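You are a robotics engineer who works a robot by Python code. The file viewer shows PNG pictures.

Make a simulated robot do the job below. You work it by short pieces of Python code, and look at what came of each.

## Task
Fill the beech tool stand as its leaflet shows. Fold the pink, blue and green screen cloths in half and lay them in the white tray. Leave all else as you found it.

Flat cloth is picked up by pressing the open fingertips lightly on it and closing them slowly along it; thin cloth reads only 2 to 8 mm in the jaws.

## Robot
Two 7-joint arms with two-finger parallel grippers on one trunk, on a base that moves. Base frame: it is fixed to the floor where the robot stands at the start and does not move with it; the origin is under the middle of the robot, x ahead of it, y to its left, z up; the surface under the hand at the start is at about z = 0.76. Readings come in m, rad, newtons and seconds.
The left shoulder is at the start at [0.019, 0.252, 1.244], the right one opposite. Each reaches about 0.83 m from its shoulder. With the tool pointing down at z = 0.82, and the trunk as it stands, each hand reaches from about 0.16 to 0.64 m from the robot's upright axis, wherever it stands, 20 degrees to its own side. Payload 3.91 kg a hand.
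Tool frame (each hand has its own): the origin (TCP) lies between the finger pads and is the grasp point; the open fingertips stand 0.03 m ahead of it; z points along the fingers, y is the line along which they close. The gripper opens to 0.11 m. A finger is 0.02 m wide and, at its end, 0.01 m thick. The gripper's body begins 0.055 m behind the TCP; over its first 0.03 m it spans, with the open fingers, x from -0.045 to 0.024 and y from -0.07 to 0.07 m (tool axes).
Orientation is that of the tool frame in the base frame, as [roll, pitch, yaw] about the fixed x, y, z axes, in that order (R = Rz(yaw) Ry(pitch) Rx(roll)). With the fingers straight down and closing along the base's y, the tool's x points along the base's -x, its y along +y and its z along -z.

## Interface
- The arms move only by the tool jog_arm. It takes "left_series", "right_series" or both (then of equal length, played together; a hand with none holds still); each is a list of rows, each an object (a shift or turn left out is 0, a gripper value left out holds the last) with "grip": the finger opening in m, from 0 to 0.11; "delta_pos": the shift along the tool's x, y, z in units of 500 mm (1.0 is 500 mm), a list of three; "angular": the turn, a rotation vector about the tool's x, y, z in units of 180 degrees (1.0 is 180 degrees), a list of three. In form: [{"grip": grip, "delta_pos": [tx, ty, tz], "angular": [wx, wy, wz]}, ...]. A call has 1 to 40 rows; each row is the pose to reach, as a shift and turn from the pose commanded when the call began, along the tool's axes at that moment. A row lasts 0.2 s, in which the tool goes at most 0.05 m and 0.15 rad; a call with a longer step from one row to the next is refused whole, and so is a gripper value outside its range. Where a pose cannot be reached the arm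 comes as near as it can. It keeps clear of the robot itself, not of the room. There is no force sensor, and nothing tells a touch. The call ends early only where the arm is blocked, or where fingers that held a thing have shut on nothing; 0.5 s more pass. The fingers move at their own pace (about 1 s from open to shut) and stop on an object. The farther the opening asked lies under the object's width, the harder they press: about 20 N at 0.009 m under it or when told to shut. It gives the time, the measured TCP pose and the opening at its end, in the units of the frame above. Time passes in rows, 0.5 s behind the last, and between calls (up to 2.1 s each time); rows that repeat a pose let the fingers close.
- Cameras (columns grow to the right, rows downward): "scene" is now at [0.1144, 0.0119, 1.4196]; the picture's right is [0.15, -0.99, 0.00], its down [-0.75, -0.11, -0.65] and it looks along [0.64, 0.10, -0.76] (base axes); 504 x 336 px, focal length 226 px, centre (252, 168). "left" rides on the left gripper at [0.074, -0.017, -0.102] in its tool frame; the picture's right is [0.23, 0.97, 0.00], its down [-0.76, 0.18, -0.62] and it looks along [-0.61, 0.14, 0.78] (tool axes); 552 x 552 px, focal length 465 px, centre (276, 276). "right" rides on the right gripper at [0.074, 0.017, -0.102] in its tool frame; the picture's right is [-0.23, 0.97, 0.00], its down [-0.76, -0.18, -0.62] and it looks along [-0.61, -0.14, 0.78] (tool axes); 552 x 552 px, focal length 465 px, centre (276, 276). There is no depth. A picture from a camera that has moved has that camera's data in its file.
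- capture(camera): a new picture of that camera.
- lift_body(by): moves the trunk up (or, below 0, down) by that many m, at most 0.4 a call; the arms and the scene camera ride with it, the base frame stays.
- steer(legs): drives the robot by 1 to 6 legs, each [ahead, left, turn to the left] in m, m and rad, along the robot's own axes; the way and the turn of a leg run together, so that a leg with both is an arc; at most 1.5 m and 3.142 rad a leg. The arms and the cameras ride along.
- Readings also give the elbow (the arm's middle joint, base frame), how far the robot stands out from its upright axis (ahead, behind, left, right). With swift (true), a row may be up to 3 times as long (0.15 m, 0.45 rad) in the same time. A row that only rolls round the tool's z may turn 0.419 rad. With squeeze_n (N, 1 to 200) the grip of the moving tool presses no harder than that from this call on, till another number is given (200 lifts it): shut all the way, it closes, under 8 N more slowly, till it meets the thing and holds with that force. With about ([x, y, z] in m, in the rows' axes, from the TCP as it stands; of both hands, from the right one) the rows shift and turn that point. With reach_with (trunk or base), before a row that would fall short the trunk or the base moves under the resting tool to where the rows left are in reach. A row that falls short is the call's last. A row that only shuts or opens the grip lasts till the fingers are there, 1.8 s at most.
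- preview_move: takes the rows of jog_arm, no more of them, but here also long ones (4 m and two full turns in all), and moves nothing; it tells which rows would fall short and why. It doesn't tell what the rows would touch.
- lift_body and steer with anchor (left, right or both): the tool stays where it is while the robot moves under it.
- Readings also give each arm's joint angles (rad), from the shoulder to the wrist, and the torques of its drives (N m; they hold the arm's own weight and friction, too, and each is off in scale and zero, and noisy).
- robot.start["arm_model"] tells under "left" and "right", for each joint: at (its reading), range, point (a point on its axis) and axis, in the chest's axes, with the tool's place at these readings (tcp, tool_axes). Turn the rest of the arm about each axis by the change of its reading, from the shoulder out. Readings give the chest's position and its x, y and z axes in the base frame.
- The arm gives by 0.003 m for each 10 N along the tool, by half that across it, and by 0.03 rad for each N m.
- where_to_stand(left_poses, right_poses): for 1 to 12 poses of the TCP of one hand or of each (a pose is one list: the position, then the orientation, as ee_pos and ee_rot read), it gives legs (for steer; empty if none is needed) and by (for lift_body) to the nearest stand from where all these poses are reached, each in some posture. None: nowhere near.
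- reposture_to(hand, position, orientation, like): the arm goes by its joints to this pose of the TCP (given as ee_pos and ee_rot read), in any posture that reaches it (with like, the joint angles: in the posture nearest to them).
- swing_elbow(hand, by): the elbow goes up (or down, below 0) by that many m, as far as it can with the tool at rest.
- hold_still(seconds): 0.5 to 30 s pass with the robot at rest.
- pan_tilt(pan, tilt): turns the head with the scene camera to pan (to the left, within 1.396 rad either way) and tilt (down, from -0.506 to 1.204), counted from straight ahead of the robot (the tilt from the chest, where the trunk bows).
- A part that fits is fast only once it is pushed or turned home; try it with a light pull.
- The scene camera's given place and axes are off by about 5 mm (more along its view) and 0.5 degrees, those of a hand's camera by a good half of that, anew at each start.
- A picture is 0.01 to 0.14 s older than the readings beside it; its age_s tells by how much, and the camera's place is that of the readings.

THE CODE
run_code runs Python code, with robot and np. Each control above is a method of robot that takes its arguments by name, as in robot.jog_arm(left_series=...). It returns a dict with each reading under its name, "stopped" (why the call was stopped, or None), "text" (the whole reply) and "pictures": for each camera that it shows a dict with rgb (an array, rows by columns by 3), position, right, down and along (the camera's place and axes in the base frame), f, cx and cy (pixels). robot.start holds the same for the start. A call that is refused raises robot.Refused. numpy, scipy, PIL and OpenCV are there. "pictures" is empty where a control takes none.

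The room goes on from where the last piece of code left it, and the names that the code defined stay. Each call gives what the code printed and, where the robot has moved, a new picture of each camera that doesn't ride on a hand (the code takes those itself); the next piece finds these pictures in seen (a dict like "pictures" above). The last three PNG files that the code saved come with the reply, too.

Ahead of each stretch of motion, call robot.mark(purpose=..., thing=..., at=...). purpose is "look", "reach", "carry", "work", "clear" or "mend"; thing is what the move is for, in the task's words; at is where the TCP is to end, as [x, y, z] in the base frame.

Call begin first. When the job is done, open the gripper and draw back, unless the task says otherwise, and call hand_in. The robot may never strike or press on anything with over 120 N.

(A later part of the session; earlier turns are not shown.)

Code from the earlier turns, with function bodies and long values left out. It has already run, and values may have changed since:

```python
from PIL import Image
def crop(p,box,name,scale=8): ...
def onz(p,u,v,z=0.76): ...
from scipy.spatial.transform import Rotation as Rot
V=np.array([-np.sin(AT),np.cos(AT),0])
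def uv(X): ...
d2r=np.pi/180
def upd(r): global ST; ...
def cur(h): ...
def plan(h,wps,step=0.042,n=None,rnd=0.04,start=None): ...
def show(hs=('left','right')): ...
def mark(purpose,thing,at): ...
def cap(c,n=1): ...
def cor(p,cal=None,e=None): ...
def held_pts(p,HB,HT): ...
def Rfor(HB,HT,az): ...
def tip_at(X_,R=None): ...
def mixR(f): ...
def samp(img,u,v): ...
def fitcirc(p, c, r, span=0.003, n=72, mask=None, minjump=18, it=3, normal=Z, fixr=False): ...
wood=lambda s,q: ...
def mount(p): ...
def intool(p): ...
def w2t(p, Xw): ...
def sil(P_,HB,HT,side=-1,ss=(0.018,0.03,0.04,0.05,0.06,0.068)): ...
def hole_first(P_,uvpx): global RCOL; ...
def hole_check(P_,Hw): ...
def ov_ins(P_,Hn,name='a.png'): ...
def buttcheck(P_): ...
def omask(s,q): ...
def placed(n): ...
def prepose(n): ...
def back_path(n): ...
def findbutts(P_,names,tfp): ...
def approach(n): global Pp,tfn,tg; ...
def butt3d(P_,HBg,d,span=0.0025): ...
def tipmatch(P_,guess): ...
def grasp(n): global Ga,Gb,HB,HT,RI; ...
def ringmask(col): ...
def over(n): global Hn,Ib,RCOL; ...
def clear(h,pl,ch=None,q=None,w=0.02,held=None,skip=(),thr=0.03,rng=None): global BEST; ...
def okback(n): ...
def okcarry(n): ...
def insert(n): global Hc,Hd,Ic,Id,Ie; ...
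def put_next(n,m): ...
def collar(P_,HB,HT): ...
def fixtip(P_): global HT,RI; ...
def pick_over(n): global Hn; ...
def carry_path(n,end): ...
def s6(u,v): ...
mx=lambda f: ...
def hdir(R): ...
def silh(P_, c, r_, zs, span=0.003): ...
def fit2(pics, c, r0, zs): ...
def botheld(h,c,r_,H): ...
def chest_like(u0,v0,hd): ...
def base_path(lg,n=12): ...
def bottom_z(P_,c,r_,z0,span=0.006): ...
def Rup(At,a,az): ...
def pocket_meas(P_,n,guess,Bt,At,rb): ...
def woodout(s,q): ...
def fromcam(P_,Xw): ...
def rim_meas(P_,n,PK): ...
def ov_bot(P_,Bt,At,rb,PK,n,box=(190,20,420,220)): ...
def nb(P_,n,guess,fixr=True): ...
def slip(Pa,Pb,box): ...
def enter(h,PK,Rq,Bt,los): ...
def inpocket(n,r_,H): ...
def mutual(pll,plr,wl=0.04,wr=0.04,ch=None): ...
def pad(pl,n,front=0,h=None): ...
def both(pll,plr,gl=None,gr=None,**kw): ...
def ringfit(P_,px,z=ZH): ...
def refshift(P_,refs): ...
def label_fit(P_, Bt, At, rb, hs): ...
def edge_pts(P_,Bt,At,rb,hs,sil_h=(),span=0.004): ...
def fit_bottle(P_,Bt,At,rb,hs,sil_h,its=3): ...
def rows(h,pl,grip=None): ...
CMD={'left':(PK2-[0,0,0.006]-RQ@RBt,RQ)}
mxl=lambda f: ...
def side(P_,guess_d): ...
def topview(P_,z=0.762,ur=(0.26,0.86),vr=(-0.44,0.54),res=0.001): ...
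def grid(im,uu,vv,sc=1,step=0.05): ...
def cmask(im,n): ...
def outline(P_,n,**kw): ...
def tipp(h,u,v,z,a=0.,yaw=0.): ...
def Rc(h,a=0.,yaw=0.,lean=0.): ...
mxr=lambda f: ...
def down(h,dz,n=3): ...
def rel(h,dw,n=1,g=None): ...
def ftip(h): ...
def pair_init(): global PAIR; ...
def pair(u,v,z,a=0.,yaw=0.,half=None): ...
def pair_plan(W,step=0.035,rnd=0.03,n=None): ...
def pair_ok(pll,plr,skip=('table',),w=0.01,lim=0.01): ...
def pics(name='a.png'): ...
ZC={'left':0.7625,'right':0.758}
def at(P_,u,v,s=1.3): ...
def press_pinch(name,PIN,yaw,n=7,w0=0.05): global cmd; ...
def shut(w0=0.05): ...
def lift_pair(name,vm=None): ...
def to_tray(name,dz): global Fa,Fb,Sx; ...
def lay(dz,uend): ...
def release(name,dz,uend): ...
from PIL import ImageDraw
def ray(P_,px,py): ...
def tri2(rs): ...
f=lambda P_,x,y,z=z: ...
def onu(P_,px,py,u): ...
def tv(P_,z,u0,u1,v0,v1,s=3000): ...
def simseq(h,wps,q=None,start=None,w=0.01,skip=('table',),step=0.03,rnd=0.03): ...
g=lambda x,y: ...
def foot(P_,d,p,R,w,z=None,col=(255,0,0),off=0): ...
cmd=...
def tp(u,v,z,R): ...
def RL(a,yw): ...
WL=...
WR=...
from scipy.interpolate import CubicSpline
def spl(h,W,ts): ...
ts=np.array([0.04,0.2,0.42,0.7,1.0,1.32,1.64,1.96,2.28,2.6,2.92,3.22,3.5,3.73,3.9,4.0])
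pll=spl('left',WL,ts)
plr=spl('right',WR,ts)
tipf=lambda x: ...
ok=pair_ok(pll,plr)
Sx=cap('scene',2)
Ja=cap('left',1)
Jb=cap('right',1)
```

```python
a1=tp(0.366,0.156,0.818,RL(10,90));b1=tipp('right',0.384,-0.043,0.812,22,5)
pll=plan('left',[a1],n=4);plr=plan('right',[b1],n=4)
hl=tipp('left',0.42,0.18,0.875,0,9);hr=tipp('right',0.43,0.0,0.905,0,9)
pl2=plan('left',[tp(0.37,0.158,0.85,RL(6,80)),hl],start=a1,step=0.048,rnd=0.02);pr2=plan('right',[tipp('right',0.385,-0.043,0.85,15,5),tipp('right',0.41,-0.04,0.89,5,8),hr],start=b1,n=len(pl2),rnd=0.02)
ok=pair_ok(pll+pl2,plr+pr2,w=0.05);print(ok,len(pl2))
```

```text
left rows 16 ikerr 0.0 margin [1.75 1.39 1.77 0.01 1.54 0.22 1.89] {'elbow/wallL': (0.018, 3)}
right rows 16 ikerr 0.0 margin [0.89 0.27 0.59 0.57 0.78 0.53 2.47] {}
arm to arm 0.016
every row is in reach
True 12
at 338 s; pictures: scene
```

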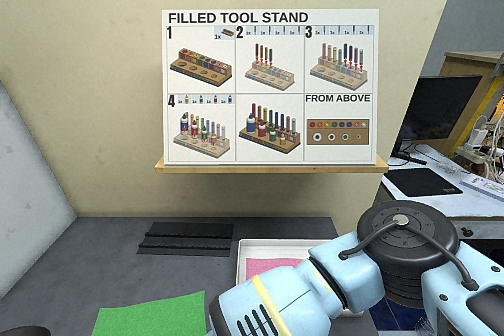

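```python
a1=tp(0.366,0.155,0.816,RL(3,90))
pll=plan('left',[a1],n=4);plr=plan('right',[b1],n=4)
pl2=plan('left',[tp(0.375,0.157,0.845,RL(0,80)),hl],start=a1,step=0.048,rnd=0.02);pr2=plan('right',[tipp('right',0.385,-0.043,0.85,15,5),tipp('right',0.41,-0.04,0.89,5,8),hr],start=b1,n=len(pl2),rnd=0.02)
ok=pair_ok(pll+pl2,plr+pr2,w=0.05);print(ok,len(pl2))
if ok:
    mark('mend','green cloth',hr[0])
    L_=pll+[a1,a1]+pl2;R_=plr+[b1,b1]+pr2
    g_=[0.0]*4+[0.025,0.025]+[0.056]*len(pl2)
    both(L_,R_,g_,g_);Ga,Gb=pics()
```

```text
left rows 16 ikerr 0.0 margin [1.75 1.44 1.77 0.09 1.54 0.21 1.92] {'elbow/wallL': (0.025, 0)}
right rows 16 ikerr 0.0 margin [0.89 0.27 0.59 0.57 0.78 0.53 2.47] {}
arm to arm 0.016
every row is in reach
True 12
left uvz [0.4198 0.1802 0.905 ] z [ 0.001  0.004 -1.   ] w 0.0564 elb [0.223 0.41  1.033] q [1.206, 1.105, -0.777, 2.236, 1.316, -1.799, -0.449]
right uvz [ 0.4295 -0.0005  0.9351] z [ 0.005  0.006 -1.   ] w 0.0561 elb [ 0.42  -0.309  1.155] q [2.075, -0.131, -1.669, 1.511, -1.524, 1.464, -0.089]
at 342 s; pictures: scene, a.png
```

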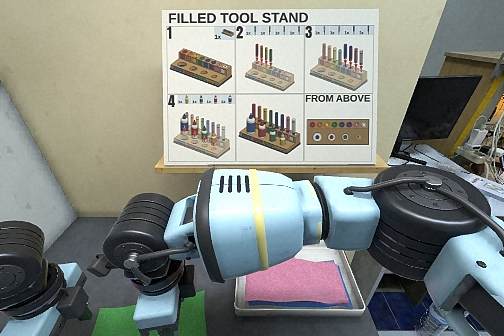

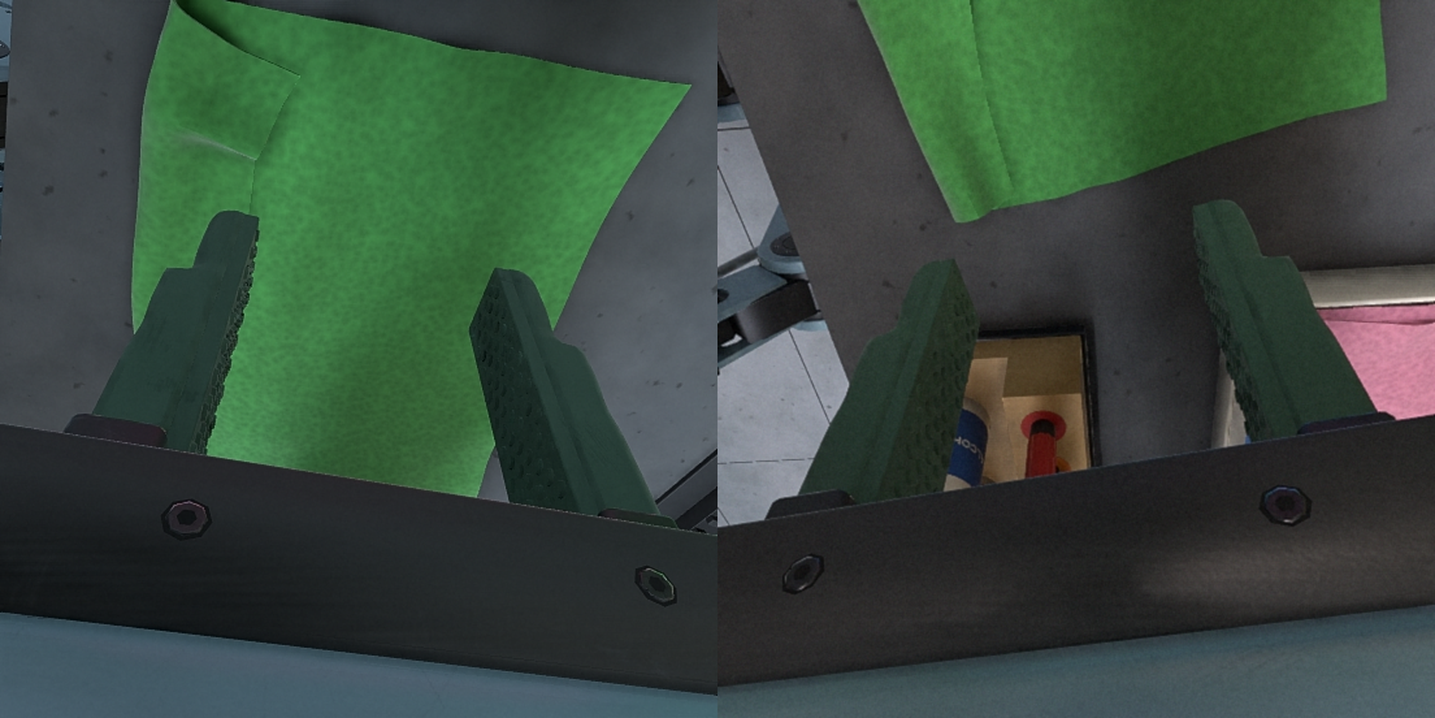

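```python
A_=tv(Ga,0.7625,0.27,0.60,-0.09,0.27,2000);B_=tv(Gb,0.759,0.27,0.60,-0.09,0.27,2000)
im=Image.fromarray(np.hstack([A_,B_]));d=ImageDraw.Draw(im)
for off in (0,A_.shape[1]):
    for u in np.arange(0.30,0.6,0.05):y=(0.60-u)*2000;d.line([(off,y),(off+12,y)],fill=(255,255,0));d.text((off+14,y-5),'%.2f'%u,fill=(255,255,0))
    for v in np.arange(-0.05,0.26,0.05):x=off+(0.27-v)*2000;d.line([(x,0),(x,12)],fill=(255,255,0));d.text((x-10,14),'%.2f'%v,fill=(255,255,0))
im.save('a.png')
print('L far corner',at(Ga,690,85),'left edge',at(Ga,450,47),at(Ga,230,2),'flap corner',at(Ga,299,76),'flap edge',at(Ga,257,160),at(Ga,251,210),'fold',at(Ga,172,5),at(Ga,142,120),at(Ga,132,300),'far edge',at(Ga,610,210),at(Ga,555,330))
print('R far corner',at(Gb,1386-718,100),'edge',at(Gb,1150-718,168),'flap corner',at(Gb,1012-718,205),at(Gb,972-718,0),'fold',at(Gb,957-718,220),at(Gb,858-718,0),'far',at(Gb,1381-718,0))
```

```text
L far corner [0.5189 0.247  0.7625] left edge [0.4294 0.2244 0.7625] [0.3515 0.2081 0.7625] flap corner [0.3816 0.1944 0.7625] flap edge [0.376  0.158  0.7625] [0.3796 0.1364 0.7625] fold [0.3328 0.1995 0.7625] [0.3299 0.1561 0.7625] [0.34   0.0717 0.7625] far edge [0.5212 0.1943 0.7625] [0.534  0.1328 0.7625]
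R far corner [ 0.5649 -0.0131  0.758 ] edge [ 0.4622 -0.035   0.758 ] flap corner [ 0.3957 -0.0479  0.758 ] [0.3924 0.0386 0.758 ] fold [ 0.3677 -0.0534  0.758 ] [0.3478 0.0422 0.758 ] far [0.5538 0.0258 0.758 ]
at 342 s; pictures: a.png
```

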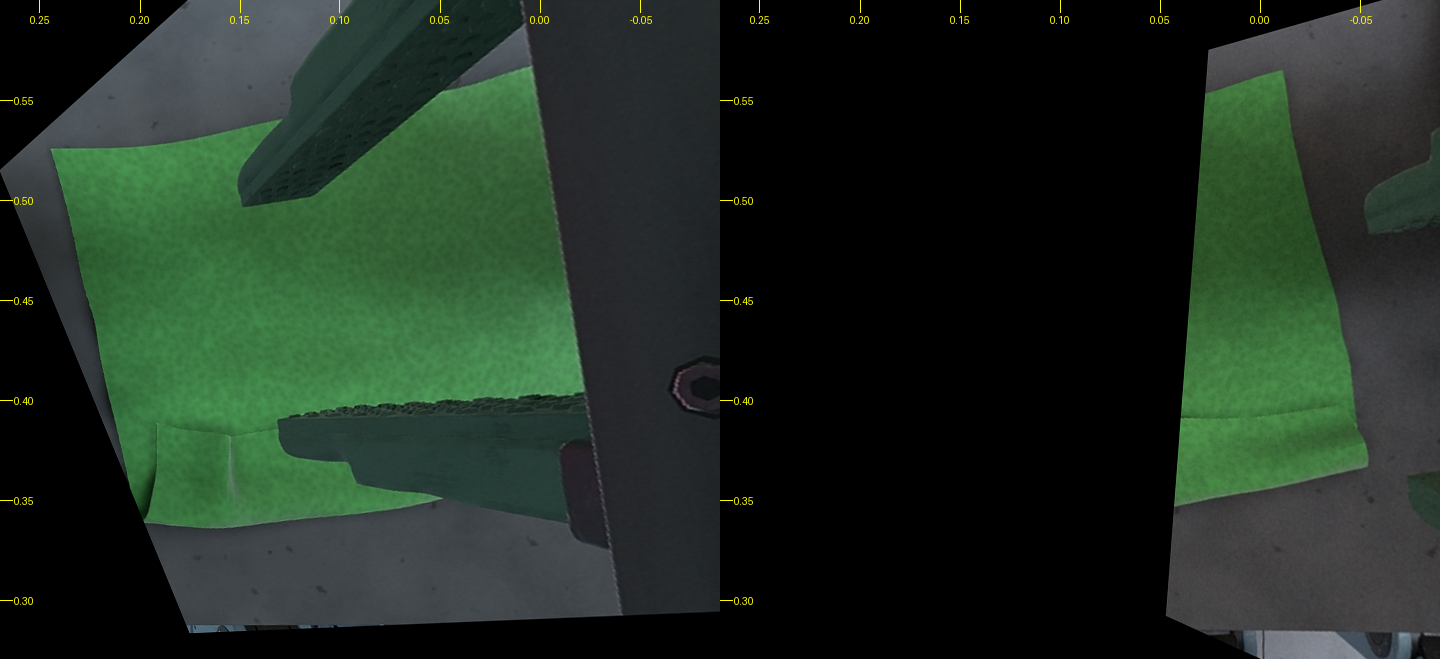

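```python
im=Image.fromarray(np.hstack([Ga['rgb'],Gb['rgb']])).resize((1435,718),Image.LANCZOS);d=ImageDraw.Draw(im)
BL=tipp('left',0.404,0.175,0.7647,0,9);BR=tipp('right',0.425,-0.002,0.7606,0,9)
BL2=tipp('left',0.372,0.170,0.7645,0,9);BR2=tipp('right',0.385,-0.008,0.7606,0,9)
foot(Ga,d,*BL,0.012,ZC['left'],(255,0,0),0);foot(Gb,d,*BR,0.012,ZC['right'],(255,0,0),718)
foot(Ga,d,*BL2,0.11,ZC['left'],(255,255,0),0);foot(Gb,d,*BR2,0.11,ZC['right'],(255,255,0),718)
im.save('a.png');crop(Ga,(80,0,300,220),'b.png',4)
```

```text
at 342 s; pictures: a.png, b.png
```

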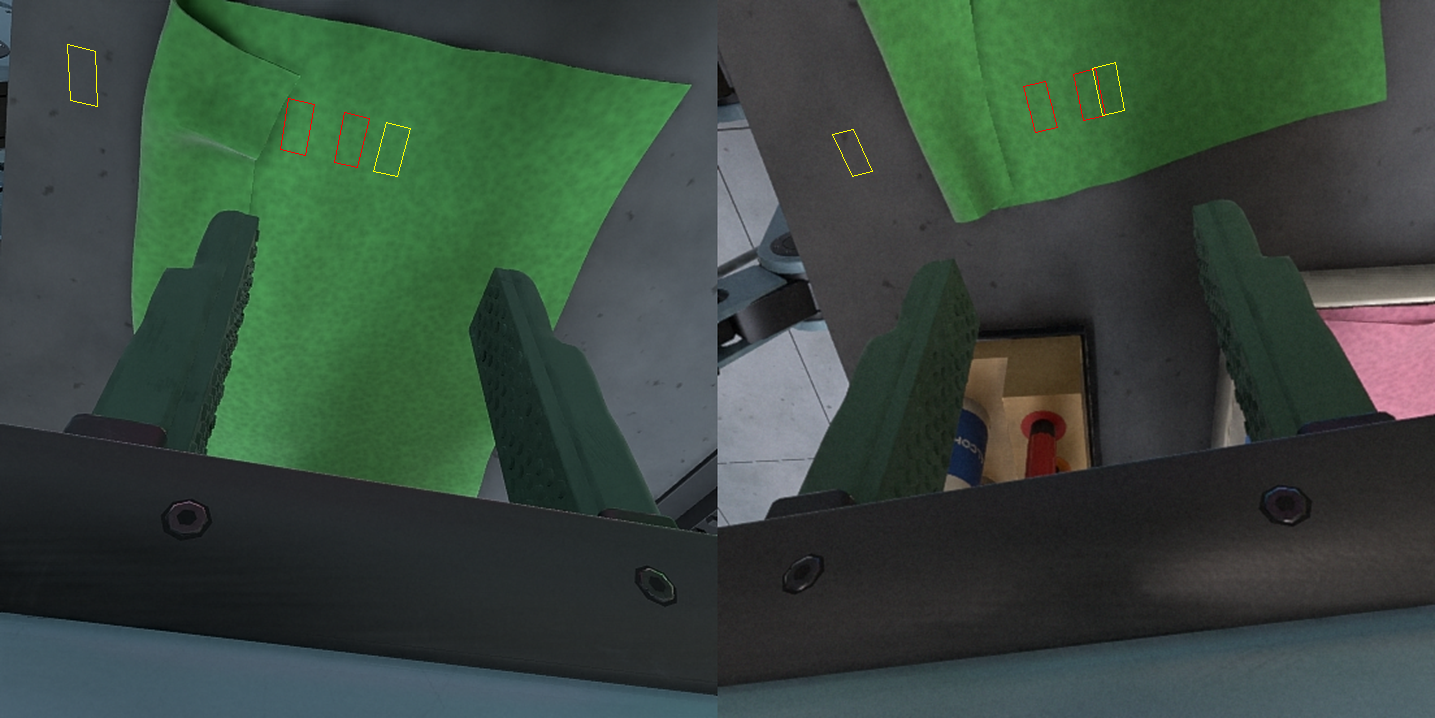

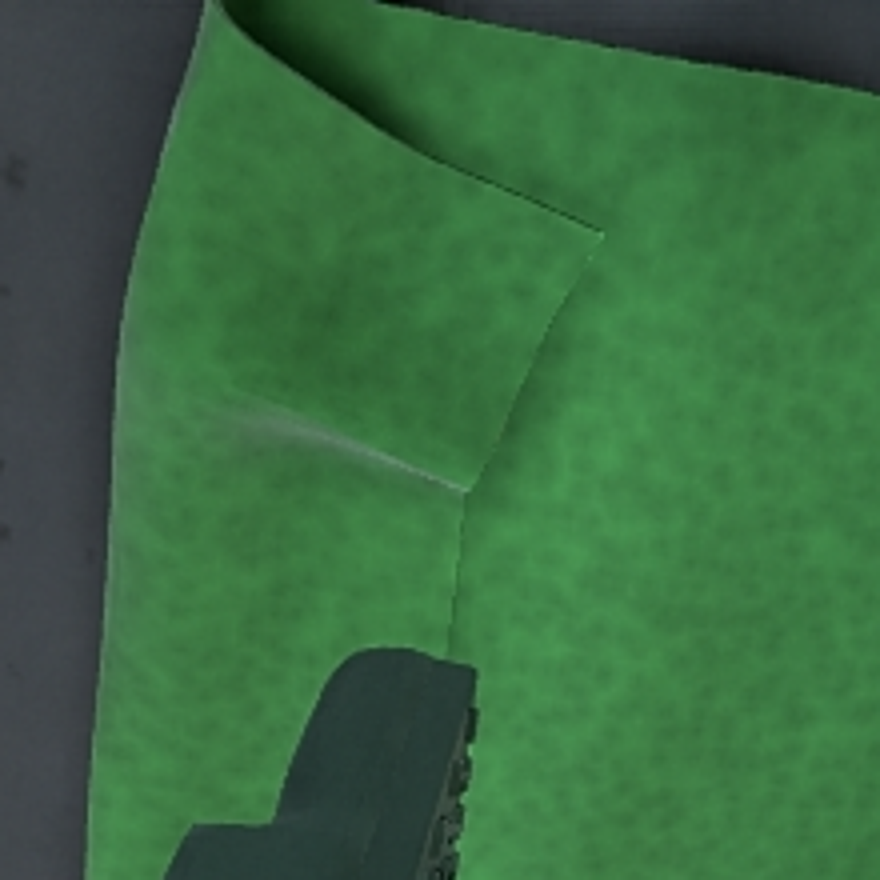

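```python
def ray(p,px,py):
    d=np.array(p['along'])+np.array(p['right'])*(px-p['cx'])/p['f']+np.array(p['down'])*(py-p['cy'])/p['f'];return np.array(p['position']),d/np.linalg.norm(d)
print('L far corner',at(Ga,690,85),'left edge',at(Ga,450,47),at(Ga,230,2),'flap corner',at(Ga,299,76),'flap edge',at(Ga,257,160),at(Ga,251,210),'fold',at(Ga,172,5),at(Ga,142,120),at(Ga,132,300),'far edge',at(Ga,610,210),at(Ga,555,330))
print('R far corner',at(Gb,1386-718,100),'edge',at(Gb,1150-718,168),'flap corner',at(Gb,1012-718,205),at(Gb,972-718,0),'fold',at(Gb,957-718,220),at(Gb,858-718,0),'far',at(Gb,1381-718,0))
BL=tipp('left',0.411,0.172,0.7647,0,9);BR=tipp('right',0.425,-0.004,0.7606,0,9)
BL2=tipp('left',0.372,0.166,0.7645,0,9);BR2=tipp('right',0.385,-0.010,0.7606,0,9)
up=lambda T,z:(T[0]+[0,0,z],T[1])
pll=plan('left',[up(BL,0.03),up(BL,0.008)],n=7,rnd=0.02)+[up(BL,0.002),BL]
plr=plan('right',[up(BR,0.03),up(BR,0.008)],n=7,rnd=0.02)+[up(BR,0.002),BR]
l2=plan('left',[BL2],n=8,start=BL);r2=plan('right',[BR2],n=8,start=BR)
print(pair_ok(pll+l2,plr+r2,w=0.11))
```

```text
L far corner [0.5254 0.2446 0.7625] left edge [0.4355 0.2217 0.7625] [0.3575 0.2051 0.7625] flap corner [0.3877 0.1915 0.7625] flap edge [0.3822 0.1549 0.7625] [0.3859 0.1331 0.7625] fold [0.3389 0.1965 0.7625] [0.3361 0.153  0.7625] [0.3463 0.0678 0.7625] far edge [0.5282 0.1916 0.7625] [0.5417 0.1294 0.7625]
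R far corner [ 0.5655 -0.0122  0.758 ] edge [ 0.4621 -0.0347  0.758 ] flap corner [ 0.3951 -0.048   0.758 ] [0.3914 0.0392 0.758 ] fold [ 0.3669 -0.0537  0.758 ] [0.3463 0.0426 0.758 ] far [0.5542 0.0269 0.758 ]
left rows 17 ikerr 0.0 margin [1.78 1.44 1.65 0.23 1.57 0.23 2.51] {'elbow/wallL': (0.027, 16)}
right rows 17 ikerr 0.0 margin [0.91 0.23 0.67 0.96 1.11 0.56 2.9 ] {}
arm to arm 0.017
every row is in reach
True
at 342 s; pictures: scene
```

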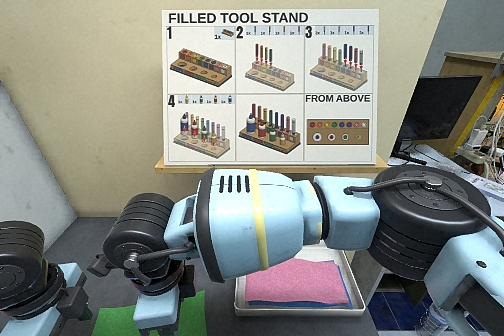

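```python
mark('mend','green cloth',BR2[0]);both(pll,plr,0.014,0.014);Ia,Ib=pics()
```

```text
left uvz [0.4109 0.1715 0.7946] z [-0.002 -0.003 -1.   ] w 0.0134 elb [0.204 0.401 0.995] q [1.007, 1.063, -0.897, 2.15, 1.065, -1.581, -0.497]
right uvz [ 0.4246 -0.0039  0.7911] z [ 0.004 -0.003 -1.   ] w 0.0134 elb [ 0.411 -0.296  1.078] q [1.862, -0.175, -1.888, 1.407, -1.698, 1.265, -0.101]
at 344 s; pictures: scene, a.png
```

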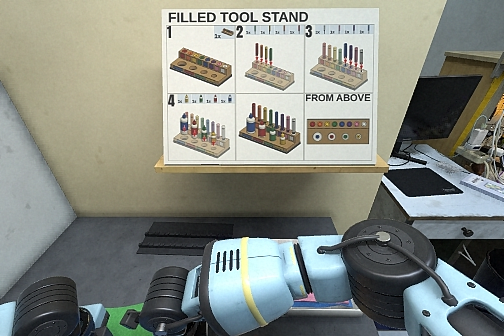

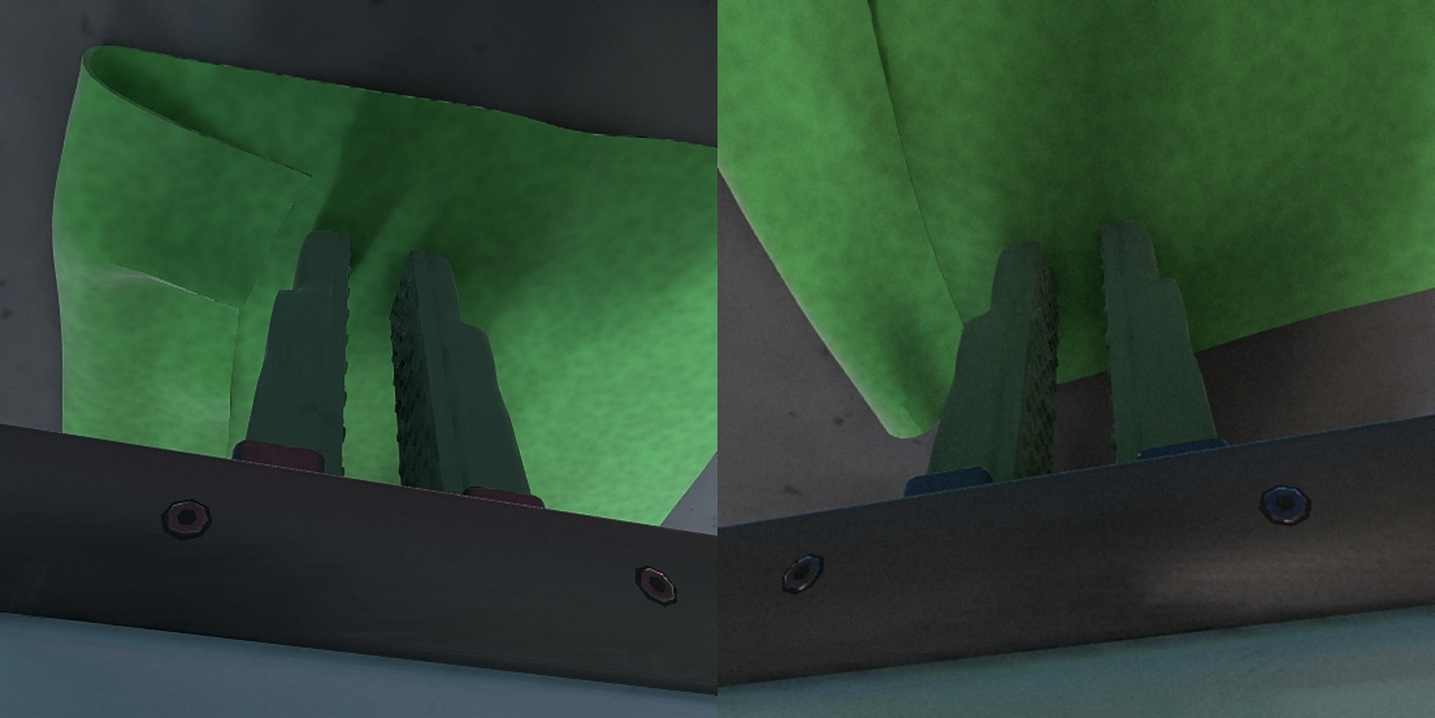

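```python
def sweep(f0,f1,n,zl=0.7642,zr=0.7599):
    fs=np.linspace(f0,f1,n+1)[1:]
    L_=[tipp('left',0.411-0.039*f_,0.172-0.006*f_,zl,0,9) for f_ in fs];R_=[tipp('right',0.425-0.04*f_,-0.004-0.006*f_,zr,0,9) for f_ in fs]
    g_=[0.014+0.096*f_ for f_ in fs];both(L_,R_,g_,g_);return pics()
Ia,Ib=sweep(0,0.5,5)
```

```text
left uvz [0.3911 0.1691 0.7942] z [ 0.005 -0.003 -1.   ] w 0.0619 elb [0.194 0.407 1.   ] q [0.969, 1.098, -0.899, 2.222, 1.042, -1.564, -0.445]
right uvz [ 0.4049 -0.0071  0.7898] z [-0.006 -0.001 -1.   ] w 0.0616 elb [ 0.411 -0.3    1.077] q [1.861, -0.162, -1.895, 1.478, -1.712, 1.264, -0.038]
at 346 s; pictures: scene, a.png
```

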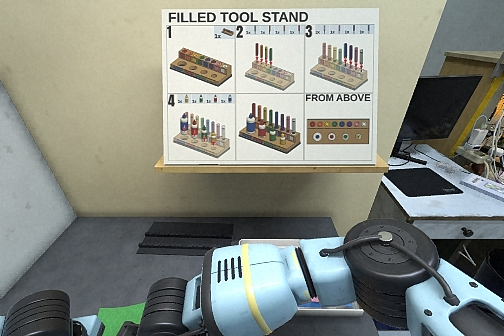

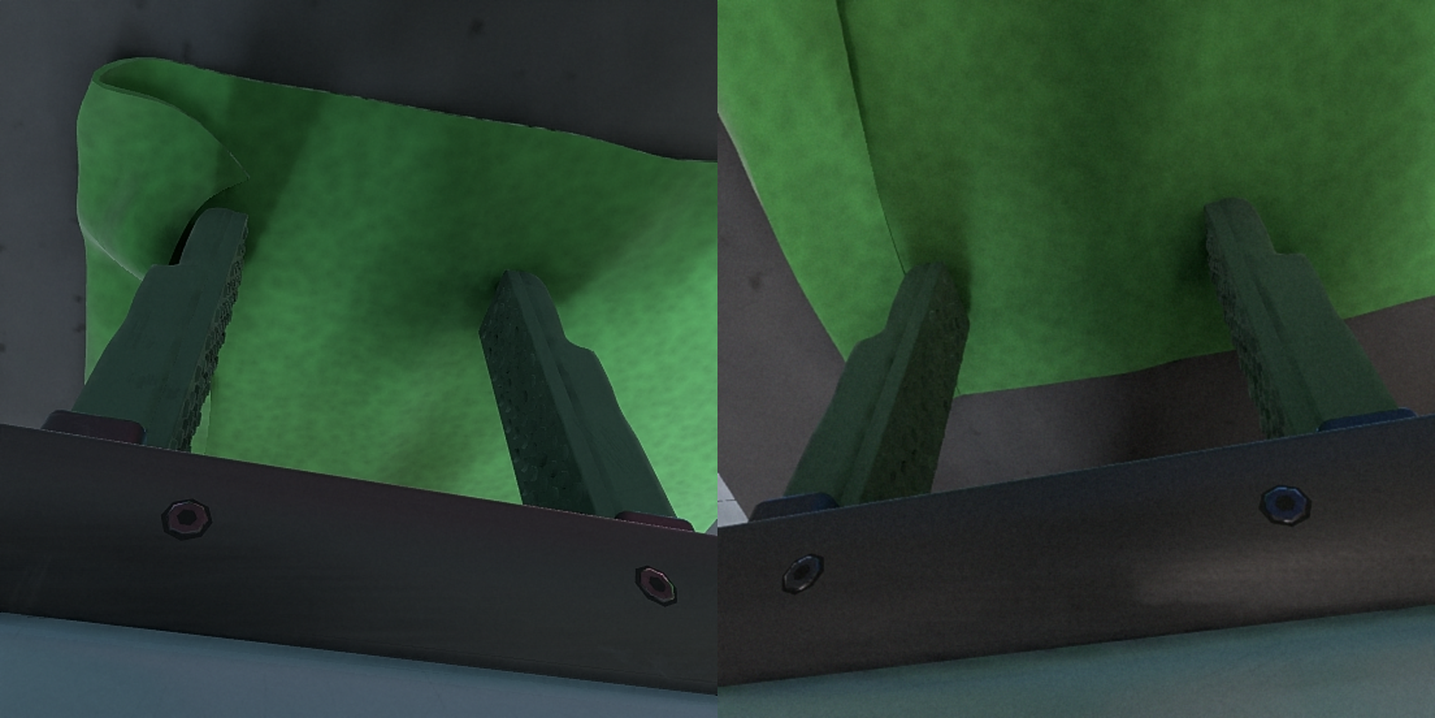

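```python
print(at(Ia,716,527),at(Ia,100,70),at(Ib,850-718,378))
Ia,Ib=sweep(0.5,1.0,5)
```

```text
[0.5457 0.121  0.7625] [0.3216 0.193  0.7625] [ 0.3365 -0.0406  0.758 ]
left uvz [0.3722 0.1657 0.7943] z [-0.002  0.003 -1.   ] w 0.11 elb [0.187 0.411 1.002] q [0.941, 1.119, -0.906, 2.279, 1.028, -1.567, -0.403]
right uvz [ 0.3856 -0.0108  0.7903] z [ 0.004 -0.001 -1.   ] w 0.1098 elb [ 0.412 -0.302  1.078] q [1.864, -0.157, -1.906, 1.555, -1.742, 1.265, 0.04]
at 347 s; pictures: scene, a.png
```

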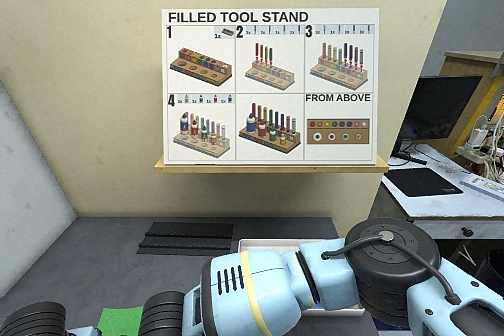

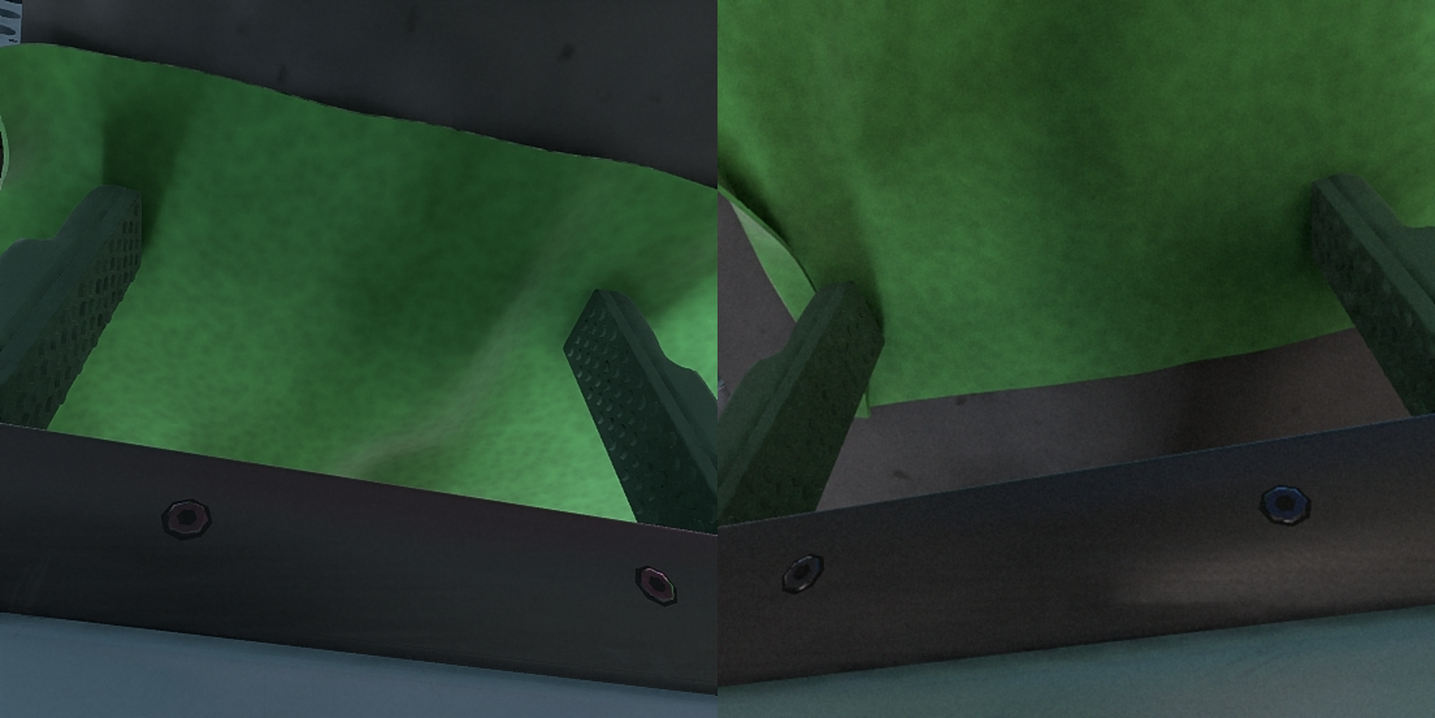

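```python
hl=tipp('left',0.40,0.185,0.865,0,9);hr=tipp('right',0.43,-0.004,0.885,0,9)
pll=plan('left',[tipp('left',0.372,0.166,0.785,0,9),hl],n=8,rnd=0.015)
plr=[tipp('right',0.376,-0.012,0.7612,0,9),tipp('right',0.366,-0.013,0.768,0,9)]
plr+=plan('right',[tipp('right',0.366,-0.013,0.80,0,9),hr],n=7,rnd=0.02,start=plr[-1]);pll=[cur('left')]+pll
ok=pair_ok(pll,plr,w=0.11);print(ok)
if ok:
    g_=[0.11]*4+[0.09,0.075,0.06,0.056,0.056];mark('mend','green cloth',hr[0]);both(pll,plr,g_,g_);Ga,Gb=pics()
```

```text
left rows 9 ikerr 0.0 margin [1.83 1.4  1.66 0.19 1.55 0.26 2.56] {'elbow/wallL': (0.019, 7)}
right rows 9 ikerr 0.0 margin [0.92 0.25 0.66 0.85 1.11 0.57 2.89] {}
arm to arm 0.022
every row is in reach
True
left uvz [0.4006 0.1854 0.8947] z [ 0.002 -0.004 -1.   ] w 0.0556 elb [0.204 0.421 1.042] q [1.148, 1.173, -0.777, 2.295, 1.312, -1.733, -0.447]
right uvz [ 0.4306 -0.0032  0.9147] z [-0.002 -0.    -1.   ] w 0.0557 elb [ 0.42  -0.309  1.143] q [2.044, -0.131, -1.7, 1.504, -1.546, 1.442, -0.094]
at 349 s; pictures: scene, a.png
```

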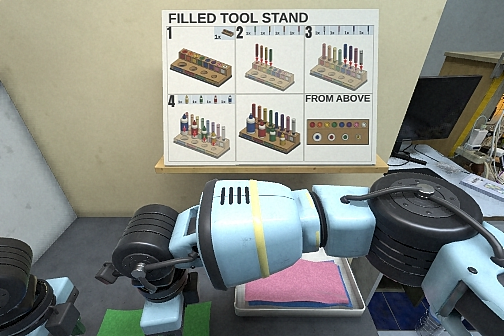

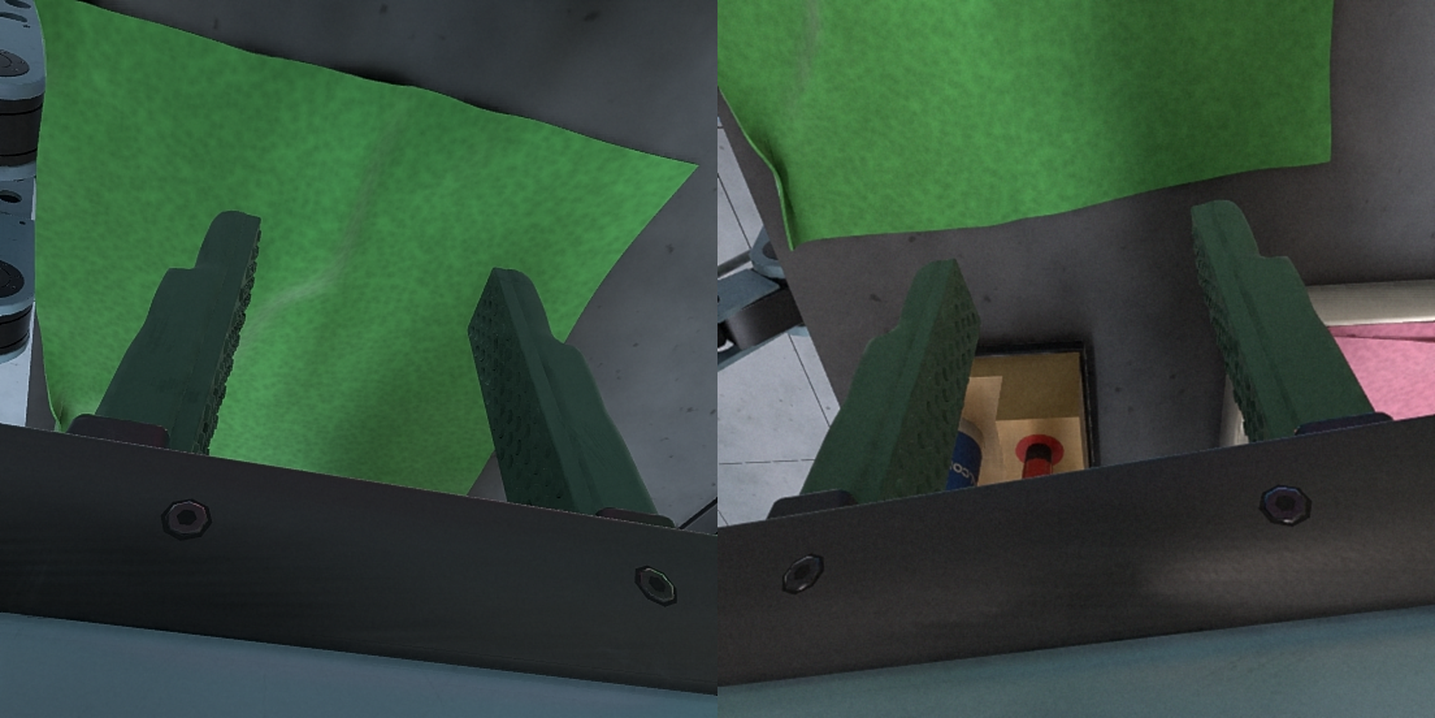

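```python
Ga=cap('left',1);Gb=cap('right',1)
A_=tv(Ga,0.7625,0.25,0.58,-0.09,0.27,2000);B_=tv(Gb,0.758,0.25,0.58,-0.09,0.27,2000)
im=Image.fromarray(np.hstack([A_,B_]));d=ImageDraw.Draw(im)
for off in (0,A_.shape[1]):
    for u in np.arange(0.30,0.58,0.05):y=(0.58-u)*2000;d.line([(off,y),(off+12,y)],fill=(255,255,0));d.text((off+14,y-5),'%.2f'%u,fill=(255,255,0))
    for v in np.arange(-0.05,0.26,0.05):x=off+(0.27-v)*2000;d.line([(x,0),(x,12)],fill=(255,255,0));d.text((x-10,14),'%.2f'%v,fill=(255,255,0))
im.save('a.png');crop(Gb,(0,30,150,220),'b.png',5)
print('L far corner',at(Ga,698,165),'left edge',at(Ga,530,121),at(Ga,405,86),at(Ga,260,55),at(Ga,70,0),'far edge',at(Ga,630,250),at(Ga,566,343),at(Ga,467,495),'near',at(Ga,45,60),at(Ga,35,250),at(Ga,50,400))
print('R far corner',at(Gb,1330-718,161),'edge',at(Gb,1190-718,183),at(Gb,1050-718,215),at(Gb,920-718,231),at(Gb,795-718,243),'far',at(Gb,1333-718,0))
```

```text
L far corner [0.5238 0.2262 0.7625] left edge [0.4539 0.2161 0.7625] [0.4053 0.2098 0.7625] [0.3537 0.2001 0.7625] [0.2898 0.1925 0.7625] far edge [0.5224 0.1857 0.7625] [0.5252 0.1333 0.7625] [0.5345 0.0158 0.7625] near [0.2834 0.1701 0.7625] [0.2851 0.09   0.7625] [0.2981 0.0019 0.7625]
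R far corner [ 0.5377 -0.0331  0.758 ] edge [ 0.4779 -0.0385  0.758 ] [ 0.4147 -0.0489  0.758 ] [ 0.3537 -0.0523  0.758 ] [ 0.2936 -0.054   0.758 ] far [0.5275 0.0282 0.758 ]
at 349 s; pictures: a.png, b.png
```

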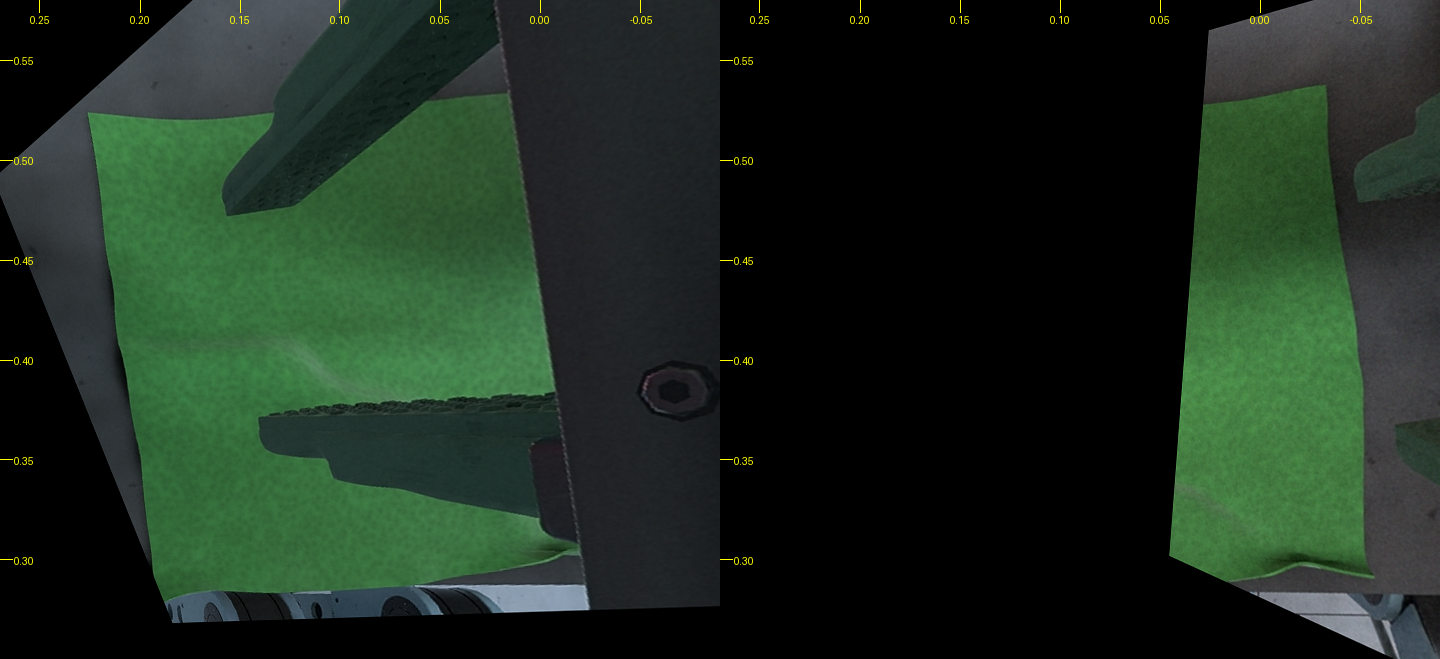

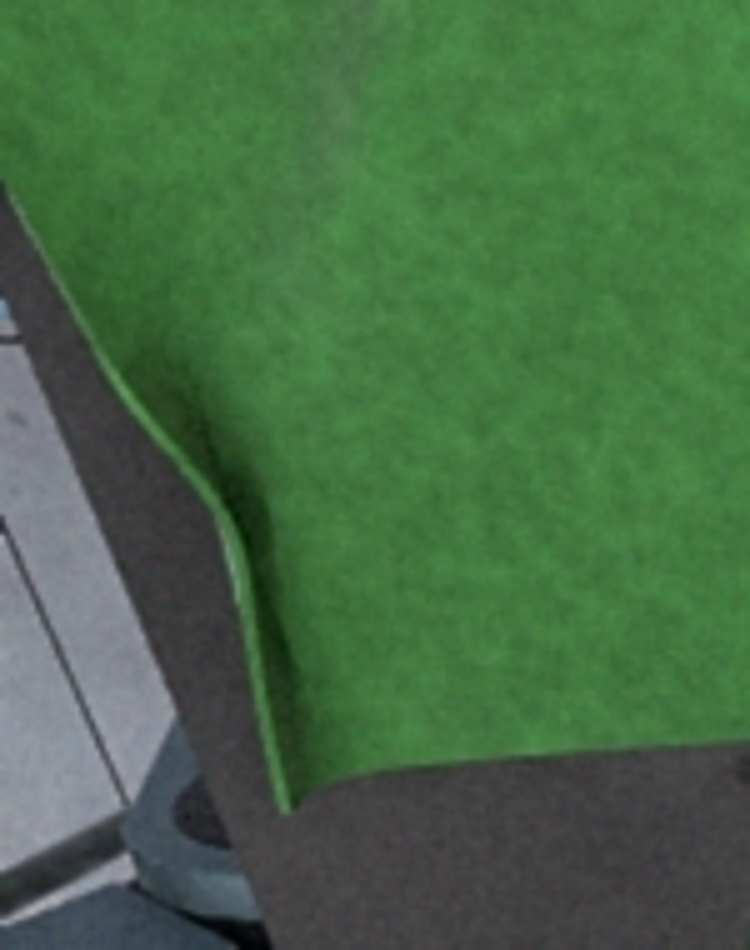

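```python
TG={'left':tipp('left',0.4007,0.1775,0.7931-0.03-0.0036,0,6.5),'right':tipp('right',0.410,-0.018,0.7887-0.03-0.0036,0,5.5)}
pls={h:plan(h,[up(TG[h],0.033),up(TG[h],0.014)],n=7,rnd=0.02)+[up(TG[h],0.006),TG[h]] for h in TG}
ok=pair_ok(pls['left'],pls['right'],w=0.056);print(ok)
if ok:
    mark('work','green cloth',TG['right'][0]);both(pls['left'],pls['right'],0.056,0.056)
    cmd=dict(TG);give={h:(cur(h)[0][2]-cmd[h][0][2])*1000 for h in cmd};print(give)
    Ia,Ib=pics('b.png')
    if all(2.2<g_<5.5 for g_ in give.values()):
        gs=(0.051,0.046,0.041,0.036,0.031)
        r=upd(robot.jog_arm(left_series=[{'grip':g_} for g_ in gs],right_series=[{'grip':g_} for g_ in gs]));print(r['stopped']);show();Ja,Jb=pics()
import cv2
def track(P0,P1,z,cs,hw=0.009,sr=0.03,s=3000):
    out=[]
    hp=lambda A:(lambda g_:g_/(cv2.GaussianBlur(g_,(0,0),12)+5))(cv2.GaussianBlur(A[...,1].astype('f4'),(0,0),1.2))
    for (u,v) in cs:
        T=hp(tv(P0,z,u-hw-0.01,u+hw+0.01,v-hw-0.01,v+hw+0.01,s))[30:-30,30:-30];S=hp(tv(P1,z,u-hw-sr,u+hw+sr,v-hw-0.012,v+hw+0.012,s))
        m=cv2.matchTemplate(S,T,cv2.TM_CCOEFF_NORMED);_,mx,_,(x,y)=cv2.minMaxLoc(m)
        out.append(((u,v),round(-(y-(m.shape[0]-1)/2)/s*1000,1),round(-(x-(m.shape[1]-1)/2)/s*1000,1),round(mx,2)))
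    return out
if ok:
    for x in track(Ia,Ja,0.7625,[(0.345,0.185),(0.335,0.16),(0.46,0.19),(0.465,0.165),(0.48,0.17)]):print('L',x)
    for x in track(Ib,Jb,0.758,[(0.355,0.0),(0.35,0.015),(0.465,0.005),(0.475,-0.01),(0.48,0.01)]):print('R',x)
```

```text
left rows 9 ikerr 0.0 margin [1.83 1.4  1.65 0.22 1.57 0.29 2.47] {'elbow/wallL': (0.019, 0)}
right rows 9 ikerr 0.0 margin [0.94 0.27 0.67 0.97 1.12 0.58 2.92] {'fore/sd_red': (0.028, 8)}
arm to arm 0.034
every row is in reach
True
left uvz [0.4004 0.1785 0.7931] z [ 0.005  0.004 -1.   ] w 0.0554 elb [0.195 0.408 1.003] q [0.986, 1.103, -0.901, 2.18, 1.056, -1.555, -0.525]
right uvz [ 0.4094 -0.0184  0.7892] z [-0.002 -0.    -1.   ] w 0.0557 elb [ 0.415 -0.31   1.077] q [1.862, -0.131, -1.897, 1.501, -1.721, 1.26, 0.016]
{'left': np.float64(3.6000000000000476), 'right': np.float64(4.100000000000104)}
None
left uvz [0.4013 0.1777 0.7933] z [ 0.003  0.005 -1.   ] w 0.0316 elb [0.197 0.407 1.002] q [0.99, 1.098, -0.902, 2.178, 1.056, -1.56, -0.529]
right uvz [ 0.409  -0.018   0.7893] z [ 0.     0.005 -1.   ] w 0.0321 elb [ 0.414 -0.311  1.077] q [1.862, -0.127, -1.897, 1.508, -1.726, 1.255, 0.017]
L ((0.345, 0.185), 8.3, 0.3, 0.9)
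L ((0.335, 0.16), 7.2, 2.0, 0.89)
L ((0.46, 0.19), -8.5, -2.3, 0.91)
L ((0.465, 0.165), -19.5, 1.0, 0.94)
L ((0.48, 0.17), -11.0, -9.0, 0.97)
R ((0.355, 0.0), 9.0, 0.8, 0.6)
R ((0.35, 0.015), -28.3, 9.3, 0.9)
R ((0.465, 0.005), -10.2, -1.2, 0.82)
R ((0.475, -0.01), 30.0, -2.5, 1.0)
R ((0.48, 0.01), 1.0, -4.8, 0.99)
at 354 s; pictures: scene, b.png, a.png
```

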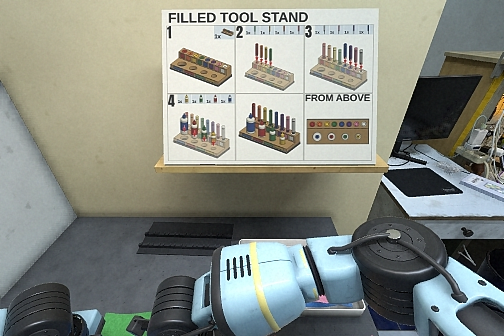

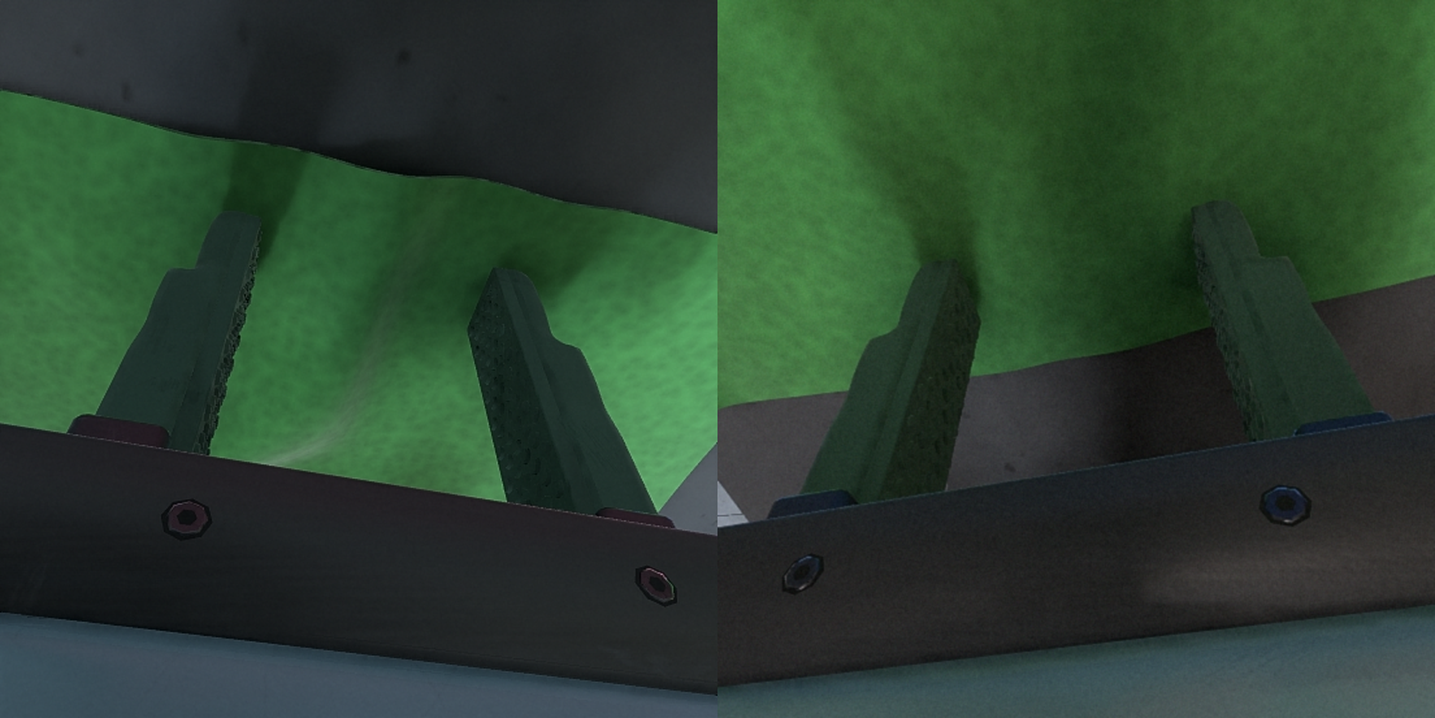

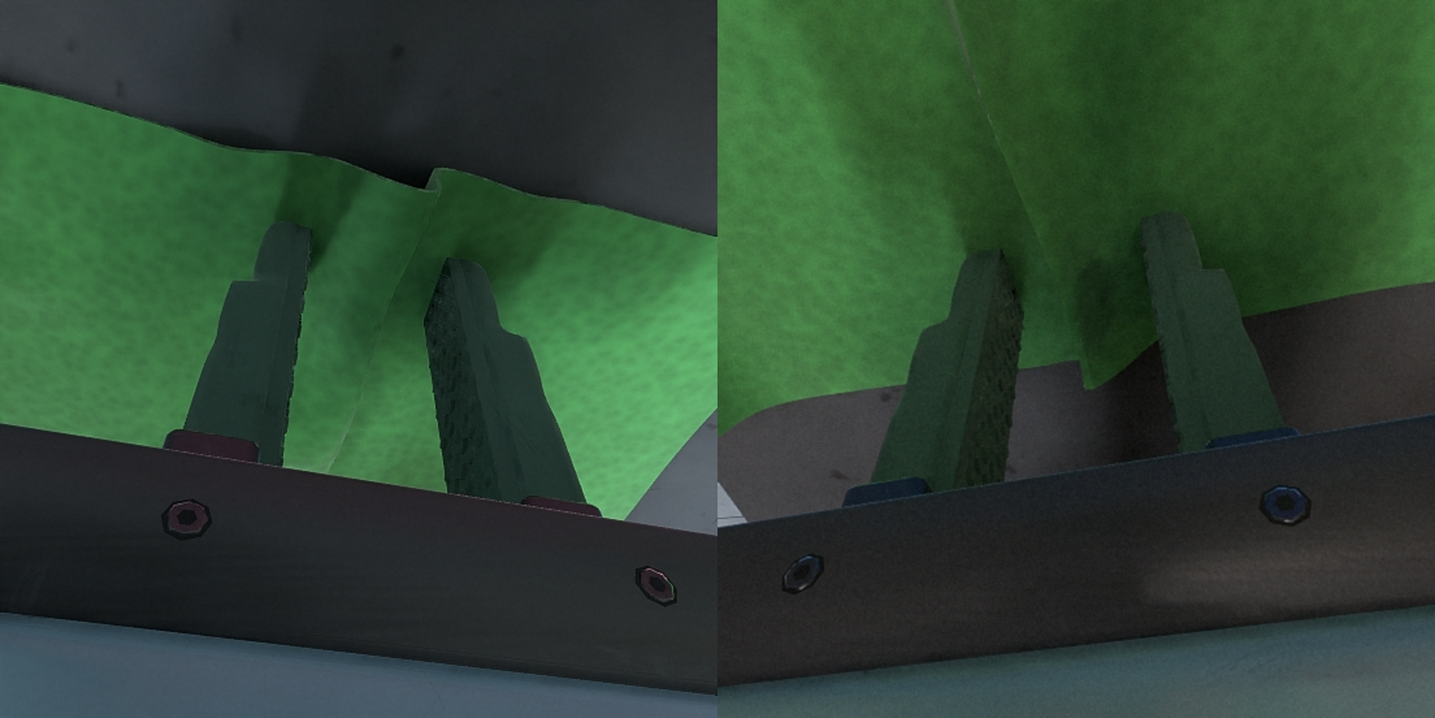

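```python
gs=(0.026,0.020,0.014,0.0)
r=upd(robot.jog_arm(left_series=[{'grip':g_} for g_ in gs],right_series=[{'grip':g_} for g_ in gs]));print(r['stopped']);show();Ka,Kb=pics()
for x in track(Ia,Ka,0.7625,[(0.345,0.185),(0.335,0.16),(0.335,0.18),(0.458,0.195),(0.47,0.195)]):print('L',x)
for x in track(Ib,Kb,0.758,[(0.365,0.005),(0.36,-0.005),(0.465,0.01),(0.47,0.02)]):print('R',x)
print(at(Ia,716,442),at(Ia,661,514))
```

```text
None
left uvz [0.4012 0.1775 0.7934] z [-0.001 -0.    -1.   ] w 0.009 elb [0.196 0.408 1.002] q [0.988, 1.098, -0.901, 2.176, 1.061, -1.557, -0.532]
right uvz [ 0.4094 -0.0174  0.7892] z [ 0.002  0.    -1.   ] w 0.007 elb [ 0.415 -0.31   1.077] q [1.862, -0.133, -1.897, 1.503, -1.726, 1.26, 0.023]
L ((0.345, 0.185), 19.7, 0.3, 0.82)
L ((0.335, 0.16), 18.5, 3.0, 0.88)
L ((0.335, 0.18), 19.5, 1.7, 0.84)
L ((0.458, 0.195), 29.8, 12.0, 0.44)
L ((0.47, 0.195), -19.3, -3.7, 0.8)
R ((0.365, 0.005), 23.0, 1.8, 0.51)
R ((0.36, -0.005), 21.7, 2.5, 0.77)
R ((0.465, 0.01), -20.8, -3.5, 0.62)
R ((0.47, 0.02), 1.0, 0.5, 0.97)
[0.5214 0.1603 0.7625] [0.5273 0.1251 0.7625]
at 360 s; pictures: scene, a.png
```

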